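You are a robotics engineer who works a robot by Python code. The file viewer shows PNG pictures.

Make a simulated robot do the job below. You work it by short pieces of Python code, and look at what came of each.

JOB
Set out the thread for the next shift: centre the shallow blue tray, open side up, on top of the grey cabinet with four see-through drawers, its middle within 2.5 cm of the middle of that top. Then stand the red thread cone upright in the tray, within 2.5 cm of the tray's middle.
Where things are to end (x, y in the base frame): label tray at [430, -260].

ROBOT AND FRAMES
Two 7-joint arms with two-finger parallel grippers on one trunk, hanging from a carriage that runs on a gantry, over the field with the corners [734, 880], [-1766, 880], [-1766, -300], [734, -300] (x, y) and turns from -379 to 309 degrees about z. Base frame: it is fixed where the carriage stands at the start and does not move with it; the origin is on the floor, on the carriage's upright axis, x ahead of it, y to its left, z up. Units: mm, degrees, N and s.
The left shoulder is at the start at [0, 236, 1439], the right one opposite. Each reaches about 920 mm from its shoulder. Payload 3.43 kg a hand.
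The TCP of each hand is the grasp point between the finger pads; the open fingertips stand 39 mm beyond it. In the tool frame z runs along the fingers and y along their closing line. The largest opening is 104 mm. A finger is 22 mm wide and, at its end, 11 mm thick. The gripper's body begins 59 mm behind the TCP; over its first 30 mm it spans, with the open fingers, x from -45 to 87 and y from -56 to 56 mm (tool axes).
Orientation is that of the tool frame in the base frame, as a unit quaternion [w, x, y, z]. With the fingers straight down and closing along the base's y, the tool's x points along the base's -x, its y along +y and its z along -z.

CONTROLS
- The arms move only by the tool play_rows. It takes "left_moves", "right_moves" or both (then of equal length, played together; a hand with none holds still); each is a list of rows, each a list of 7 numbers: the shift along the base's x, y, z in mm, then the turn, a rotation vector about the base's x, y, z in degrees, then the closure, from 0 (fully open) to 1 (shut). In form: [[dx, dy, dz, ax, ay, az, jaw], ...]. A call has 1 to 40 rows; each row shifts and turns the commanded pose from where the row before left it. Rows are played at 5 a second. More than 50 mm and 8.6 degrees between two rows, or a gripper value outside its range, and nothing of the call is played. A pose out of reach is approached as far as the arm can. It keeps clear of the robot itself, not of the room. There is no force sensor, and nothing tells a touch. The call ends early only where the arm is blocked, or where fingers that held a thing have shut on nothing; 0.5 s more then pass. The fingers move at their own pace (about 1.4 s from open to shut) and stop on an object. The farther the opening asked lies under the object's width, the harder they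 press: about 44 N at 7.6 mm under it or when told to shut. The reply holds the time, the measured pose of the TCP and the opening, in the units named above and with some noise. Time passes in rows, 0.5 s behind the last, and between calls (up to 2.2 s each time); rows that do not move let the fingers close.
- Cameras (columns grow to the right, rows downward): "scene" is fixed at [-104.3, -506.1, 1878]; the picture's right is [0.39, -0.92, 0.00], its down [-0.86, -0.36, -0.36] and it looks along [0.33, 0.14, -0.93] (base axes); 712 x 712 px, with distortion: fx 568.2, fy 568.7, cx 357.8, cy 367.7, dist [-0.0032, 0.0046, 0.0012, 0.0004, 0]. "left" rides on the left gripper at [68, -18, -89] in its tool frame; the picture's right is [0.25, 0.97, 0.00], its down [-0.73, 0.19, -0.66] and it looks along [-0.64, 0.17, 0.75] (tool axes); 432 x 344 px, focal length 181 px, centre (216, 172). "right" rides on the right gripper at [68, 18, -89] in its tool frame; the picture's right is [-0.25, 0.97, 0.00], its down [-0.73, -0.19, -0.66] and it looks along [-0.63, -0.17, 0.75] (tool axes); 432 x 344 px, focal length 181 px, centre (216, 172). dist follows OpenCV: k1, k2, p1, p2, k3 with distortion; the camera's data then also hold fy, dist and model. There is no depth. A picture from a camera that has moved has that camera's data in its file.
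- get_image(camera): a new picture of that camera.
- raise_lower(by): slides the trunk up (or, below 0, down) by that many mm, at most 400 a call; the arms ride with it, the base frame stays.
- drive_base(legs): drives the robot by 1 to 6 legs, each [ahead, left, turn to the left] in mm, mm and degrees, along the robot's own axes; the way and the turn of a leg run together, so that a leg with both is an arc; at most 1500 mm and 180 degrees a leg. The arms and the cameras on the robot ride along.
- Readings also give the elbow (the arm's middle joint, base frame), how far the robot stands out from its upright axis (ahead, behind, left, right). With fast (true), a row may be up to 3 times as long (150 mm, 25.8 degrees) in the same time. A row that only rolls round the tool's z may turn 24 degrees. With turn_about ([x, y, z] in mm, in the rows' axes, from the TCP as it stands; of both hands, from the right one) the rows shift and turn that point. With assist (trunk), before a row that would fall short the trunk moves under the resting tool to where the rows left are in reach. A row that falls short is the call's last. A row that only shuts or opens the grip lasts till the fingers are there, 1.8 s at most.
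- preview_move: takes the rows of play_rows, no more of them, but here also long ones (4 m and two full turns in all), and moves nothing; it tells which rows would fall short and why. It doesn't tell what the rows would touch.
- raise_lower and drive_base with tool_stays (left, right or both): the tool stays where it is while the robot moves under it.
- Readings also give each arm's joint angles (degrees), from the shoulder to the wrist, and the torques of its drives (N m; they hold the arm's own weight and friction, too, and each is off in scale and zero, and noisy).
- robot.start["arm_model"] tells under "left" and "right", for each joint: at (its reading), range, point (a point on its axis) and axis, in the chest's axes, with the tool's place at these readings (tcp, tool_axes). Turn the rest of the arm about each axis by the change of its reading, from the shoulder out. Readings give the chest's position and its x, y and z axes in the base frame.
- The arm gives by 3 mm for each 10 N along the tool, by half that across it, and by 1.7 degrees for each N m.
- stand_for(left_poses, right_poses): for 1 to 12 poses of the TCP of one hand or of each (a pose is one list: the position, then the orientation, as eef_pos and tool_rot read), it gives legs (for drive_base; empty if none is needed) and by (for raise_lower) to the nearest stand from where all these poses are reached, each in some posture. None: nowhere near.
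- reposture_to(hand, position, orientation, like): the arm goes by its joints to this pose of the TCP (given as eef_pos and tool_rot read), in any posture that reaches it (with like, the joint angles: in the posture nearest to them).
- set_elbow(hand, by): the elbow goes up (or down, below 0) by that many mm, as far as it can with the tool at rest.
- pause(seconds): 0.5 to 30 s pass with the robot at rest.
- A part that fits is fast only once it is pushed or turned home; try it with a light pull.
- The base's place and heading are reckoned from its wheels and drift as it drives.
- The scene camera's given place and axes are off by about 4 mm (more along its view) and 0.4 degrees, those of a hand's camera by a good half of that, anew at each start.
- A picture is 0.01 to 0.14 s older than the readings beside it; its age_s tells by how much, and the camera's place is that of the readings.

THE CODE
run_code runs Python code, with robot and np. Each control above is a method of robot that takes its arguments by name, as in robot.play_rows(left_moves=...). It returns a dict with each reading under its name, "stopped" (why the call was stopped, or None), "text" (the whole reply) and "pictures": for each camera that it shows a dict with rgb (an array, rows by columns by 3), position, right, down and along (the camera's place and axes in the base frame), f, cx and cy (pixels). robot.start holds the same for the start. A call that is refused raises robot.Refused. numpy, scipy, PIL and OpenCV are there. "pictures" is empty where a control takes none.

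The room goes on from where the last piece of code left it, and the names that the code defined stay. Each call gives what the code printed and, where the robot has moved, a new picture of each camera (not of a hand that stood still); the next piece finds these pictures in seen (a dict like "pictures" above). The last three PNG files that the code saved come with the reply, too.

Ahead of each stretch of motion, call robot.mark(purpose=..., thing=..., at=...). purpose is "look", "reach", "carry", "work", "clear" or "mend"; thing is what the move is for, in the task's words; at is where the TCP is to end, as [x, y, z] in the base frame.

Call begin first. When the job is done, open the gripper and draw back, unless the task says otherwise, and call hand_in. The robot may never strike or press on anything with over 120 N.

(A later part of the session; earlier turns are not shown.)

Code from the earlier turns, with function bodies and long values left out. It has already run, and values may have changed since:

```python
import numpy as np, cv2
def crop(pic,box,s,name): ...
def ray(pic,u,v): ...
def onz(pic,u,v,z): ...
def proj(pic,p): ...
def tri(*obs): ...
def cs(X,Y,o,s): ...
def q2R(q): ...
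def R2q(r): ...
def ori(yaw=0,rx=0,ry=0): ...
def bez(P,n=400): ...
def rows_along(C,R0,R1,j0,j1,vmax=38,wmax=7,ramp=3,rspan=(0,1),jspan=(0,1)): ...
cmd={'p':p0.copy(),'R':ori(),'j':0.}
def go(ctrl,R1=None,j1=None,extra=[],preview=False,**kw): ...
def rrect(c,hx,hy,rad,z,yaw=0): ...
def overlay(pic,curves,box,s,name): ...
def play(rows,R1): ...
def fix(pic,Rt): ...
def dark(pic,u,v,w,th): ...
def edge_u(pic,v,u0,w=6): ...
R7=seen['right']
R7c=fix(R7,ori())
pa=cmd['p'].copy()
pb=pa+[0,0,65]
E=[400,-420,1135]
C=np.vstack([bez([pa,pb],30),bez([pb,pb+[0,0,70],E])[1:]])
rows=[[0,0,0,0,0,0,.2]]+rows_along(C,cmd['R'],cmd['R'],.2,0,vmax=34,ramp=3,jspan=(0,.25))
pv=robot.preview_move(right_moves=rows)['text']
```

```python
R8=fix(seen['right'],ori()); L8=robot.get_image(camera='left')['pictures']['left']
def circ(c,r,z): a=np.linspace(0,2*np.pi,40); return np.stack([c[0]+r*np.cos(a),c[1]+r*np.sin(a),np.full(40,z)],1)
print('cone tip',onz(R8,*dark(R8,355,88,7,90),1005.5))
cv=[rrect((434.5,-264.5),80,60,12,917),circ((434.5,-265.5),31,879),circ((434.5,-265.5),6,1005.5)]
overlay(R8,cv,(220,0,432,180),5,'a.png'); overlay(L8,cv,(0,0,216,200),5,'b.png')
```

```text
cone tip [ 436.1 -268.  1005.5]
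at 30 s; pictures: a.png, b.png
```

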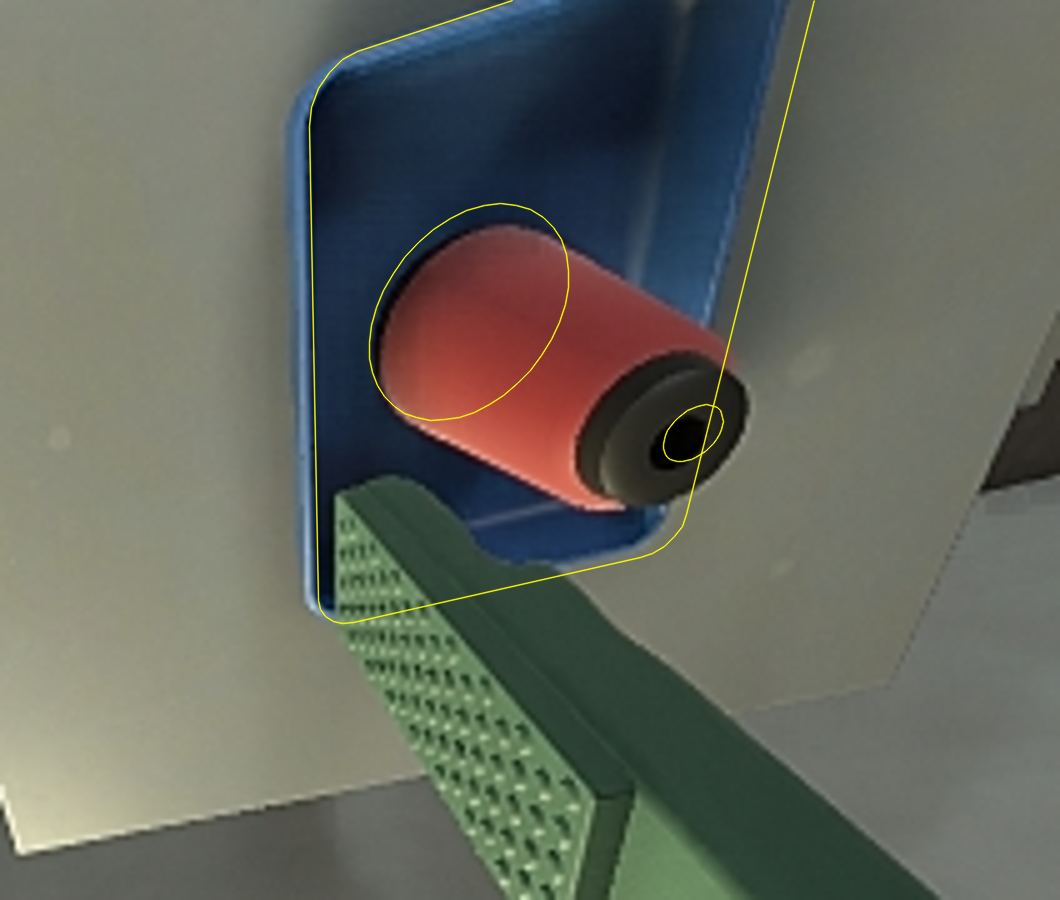

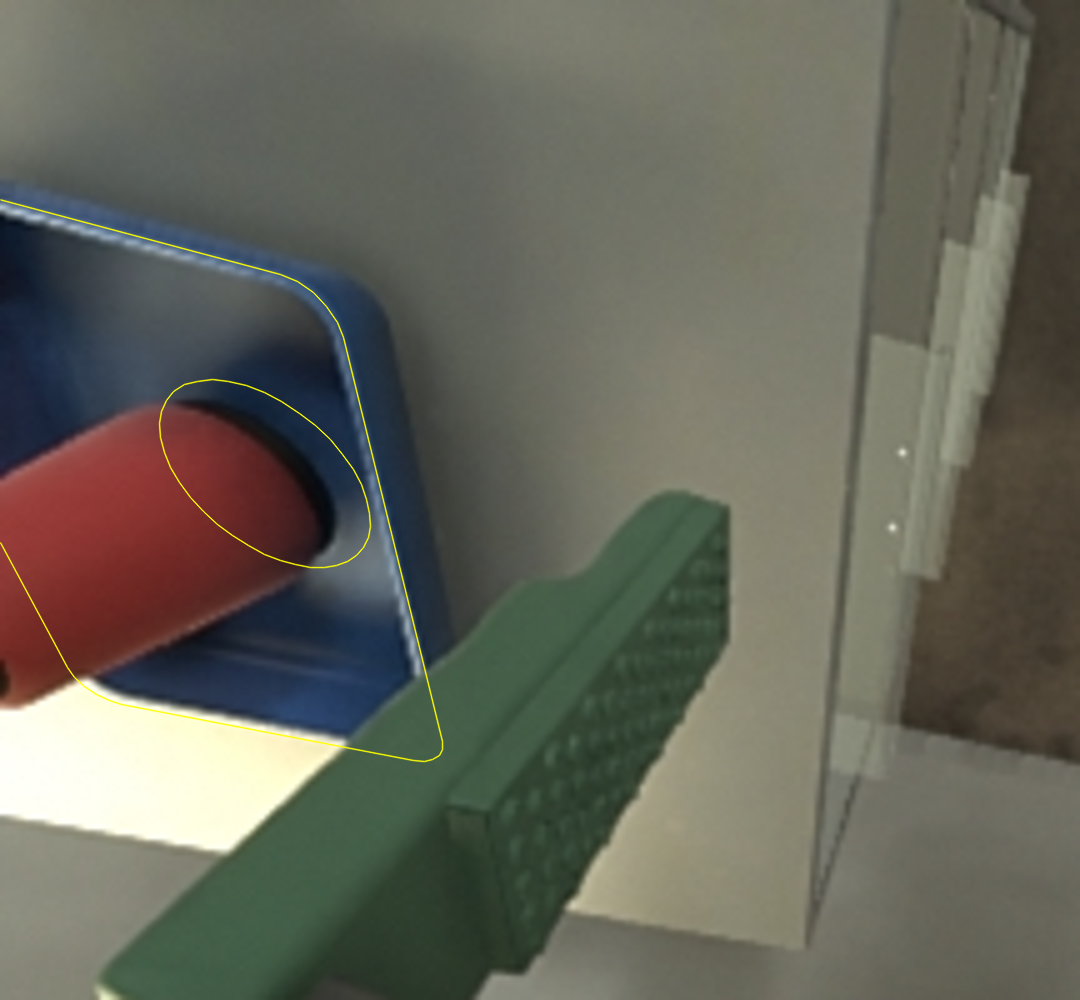

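Request:
hand_in()

```text
Handed in.
```

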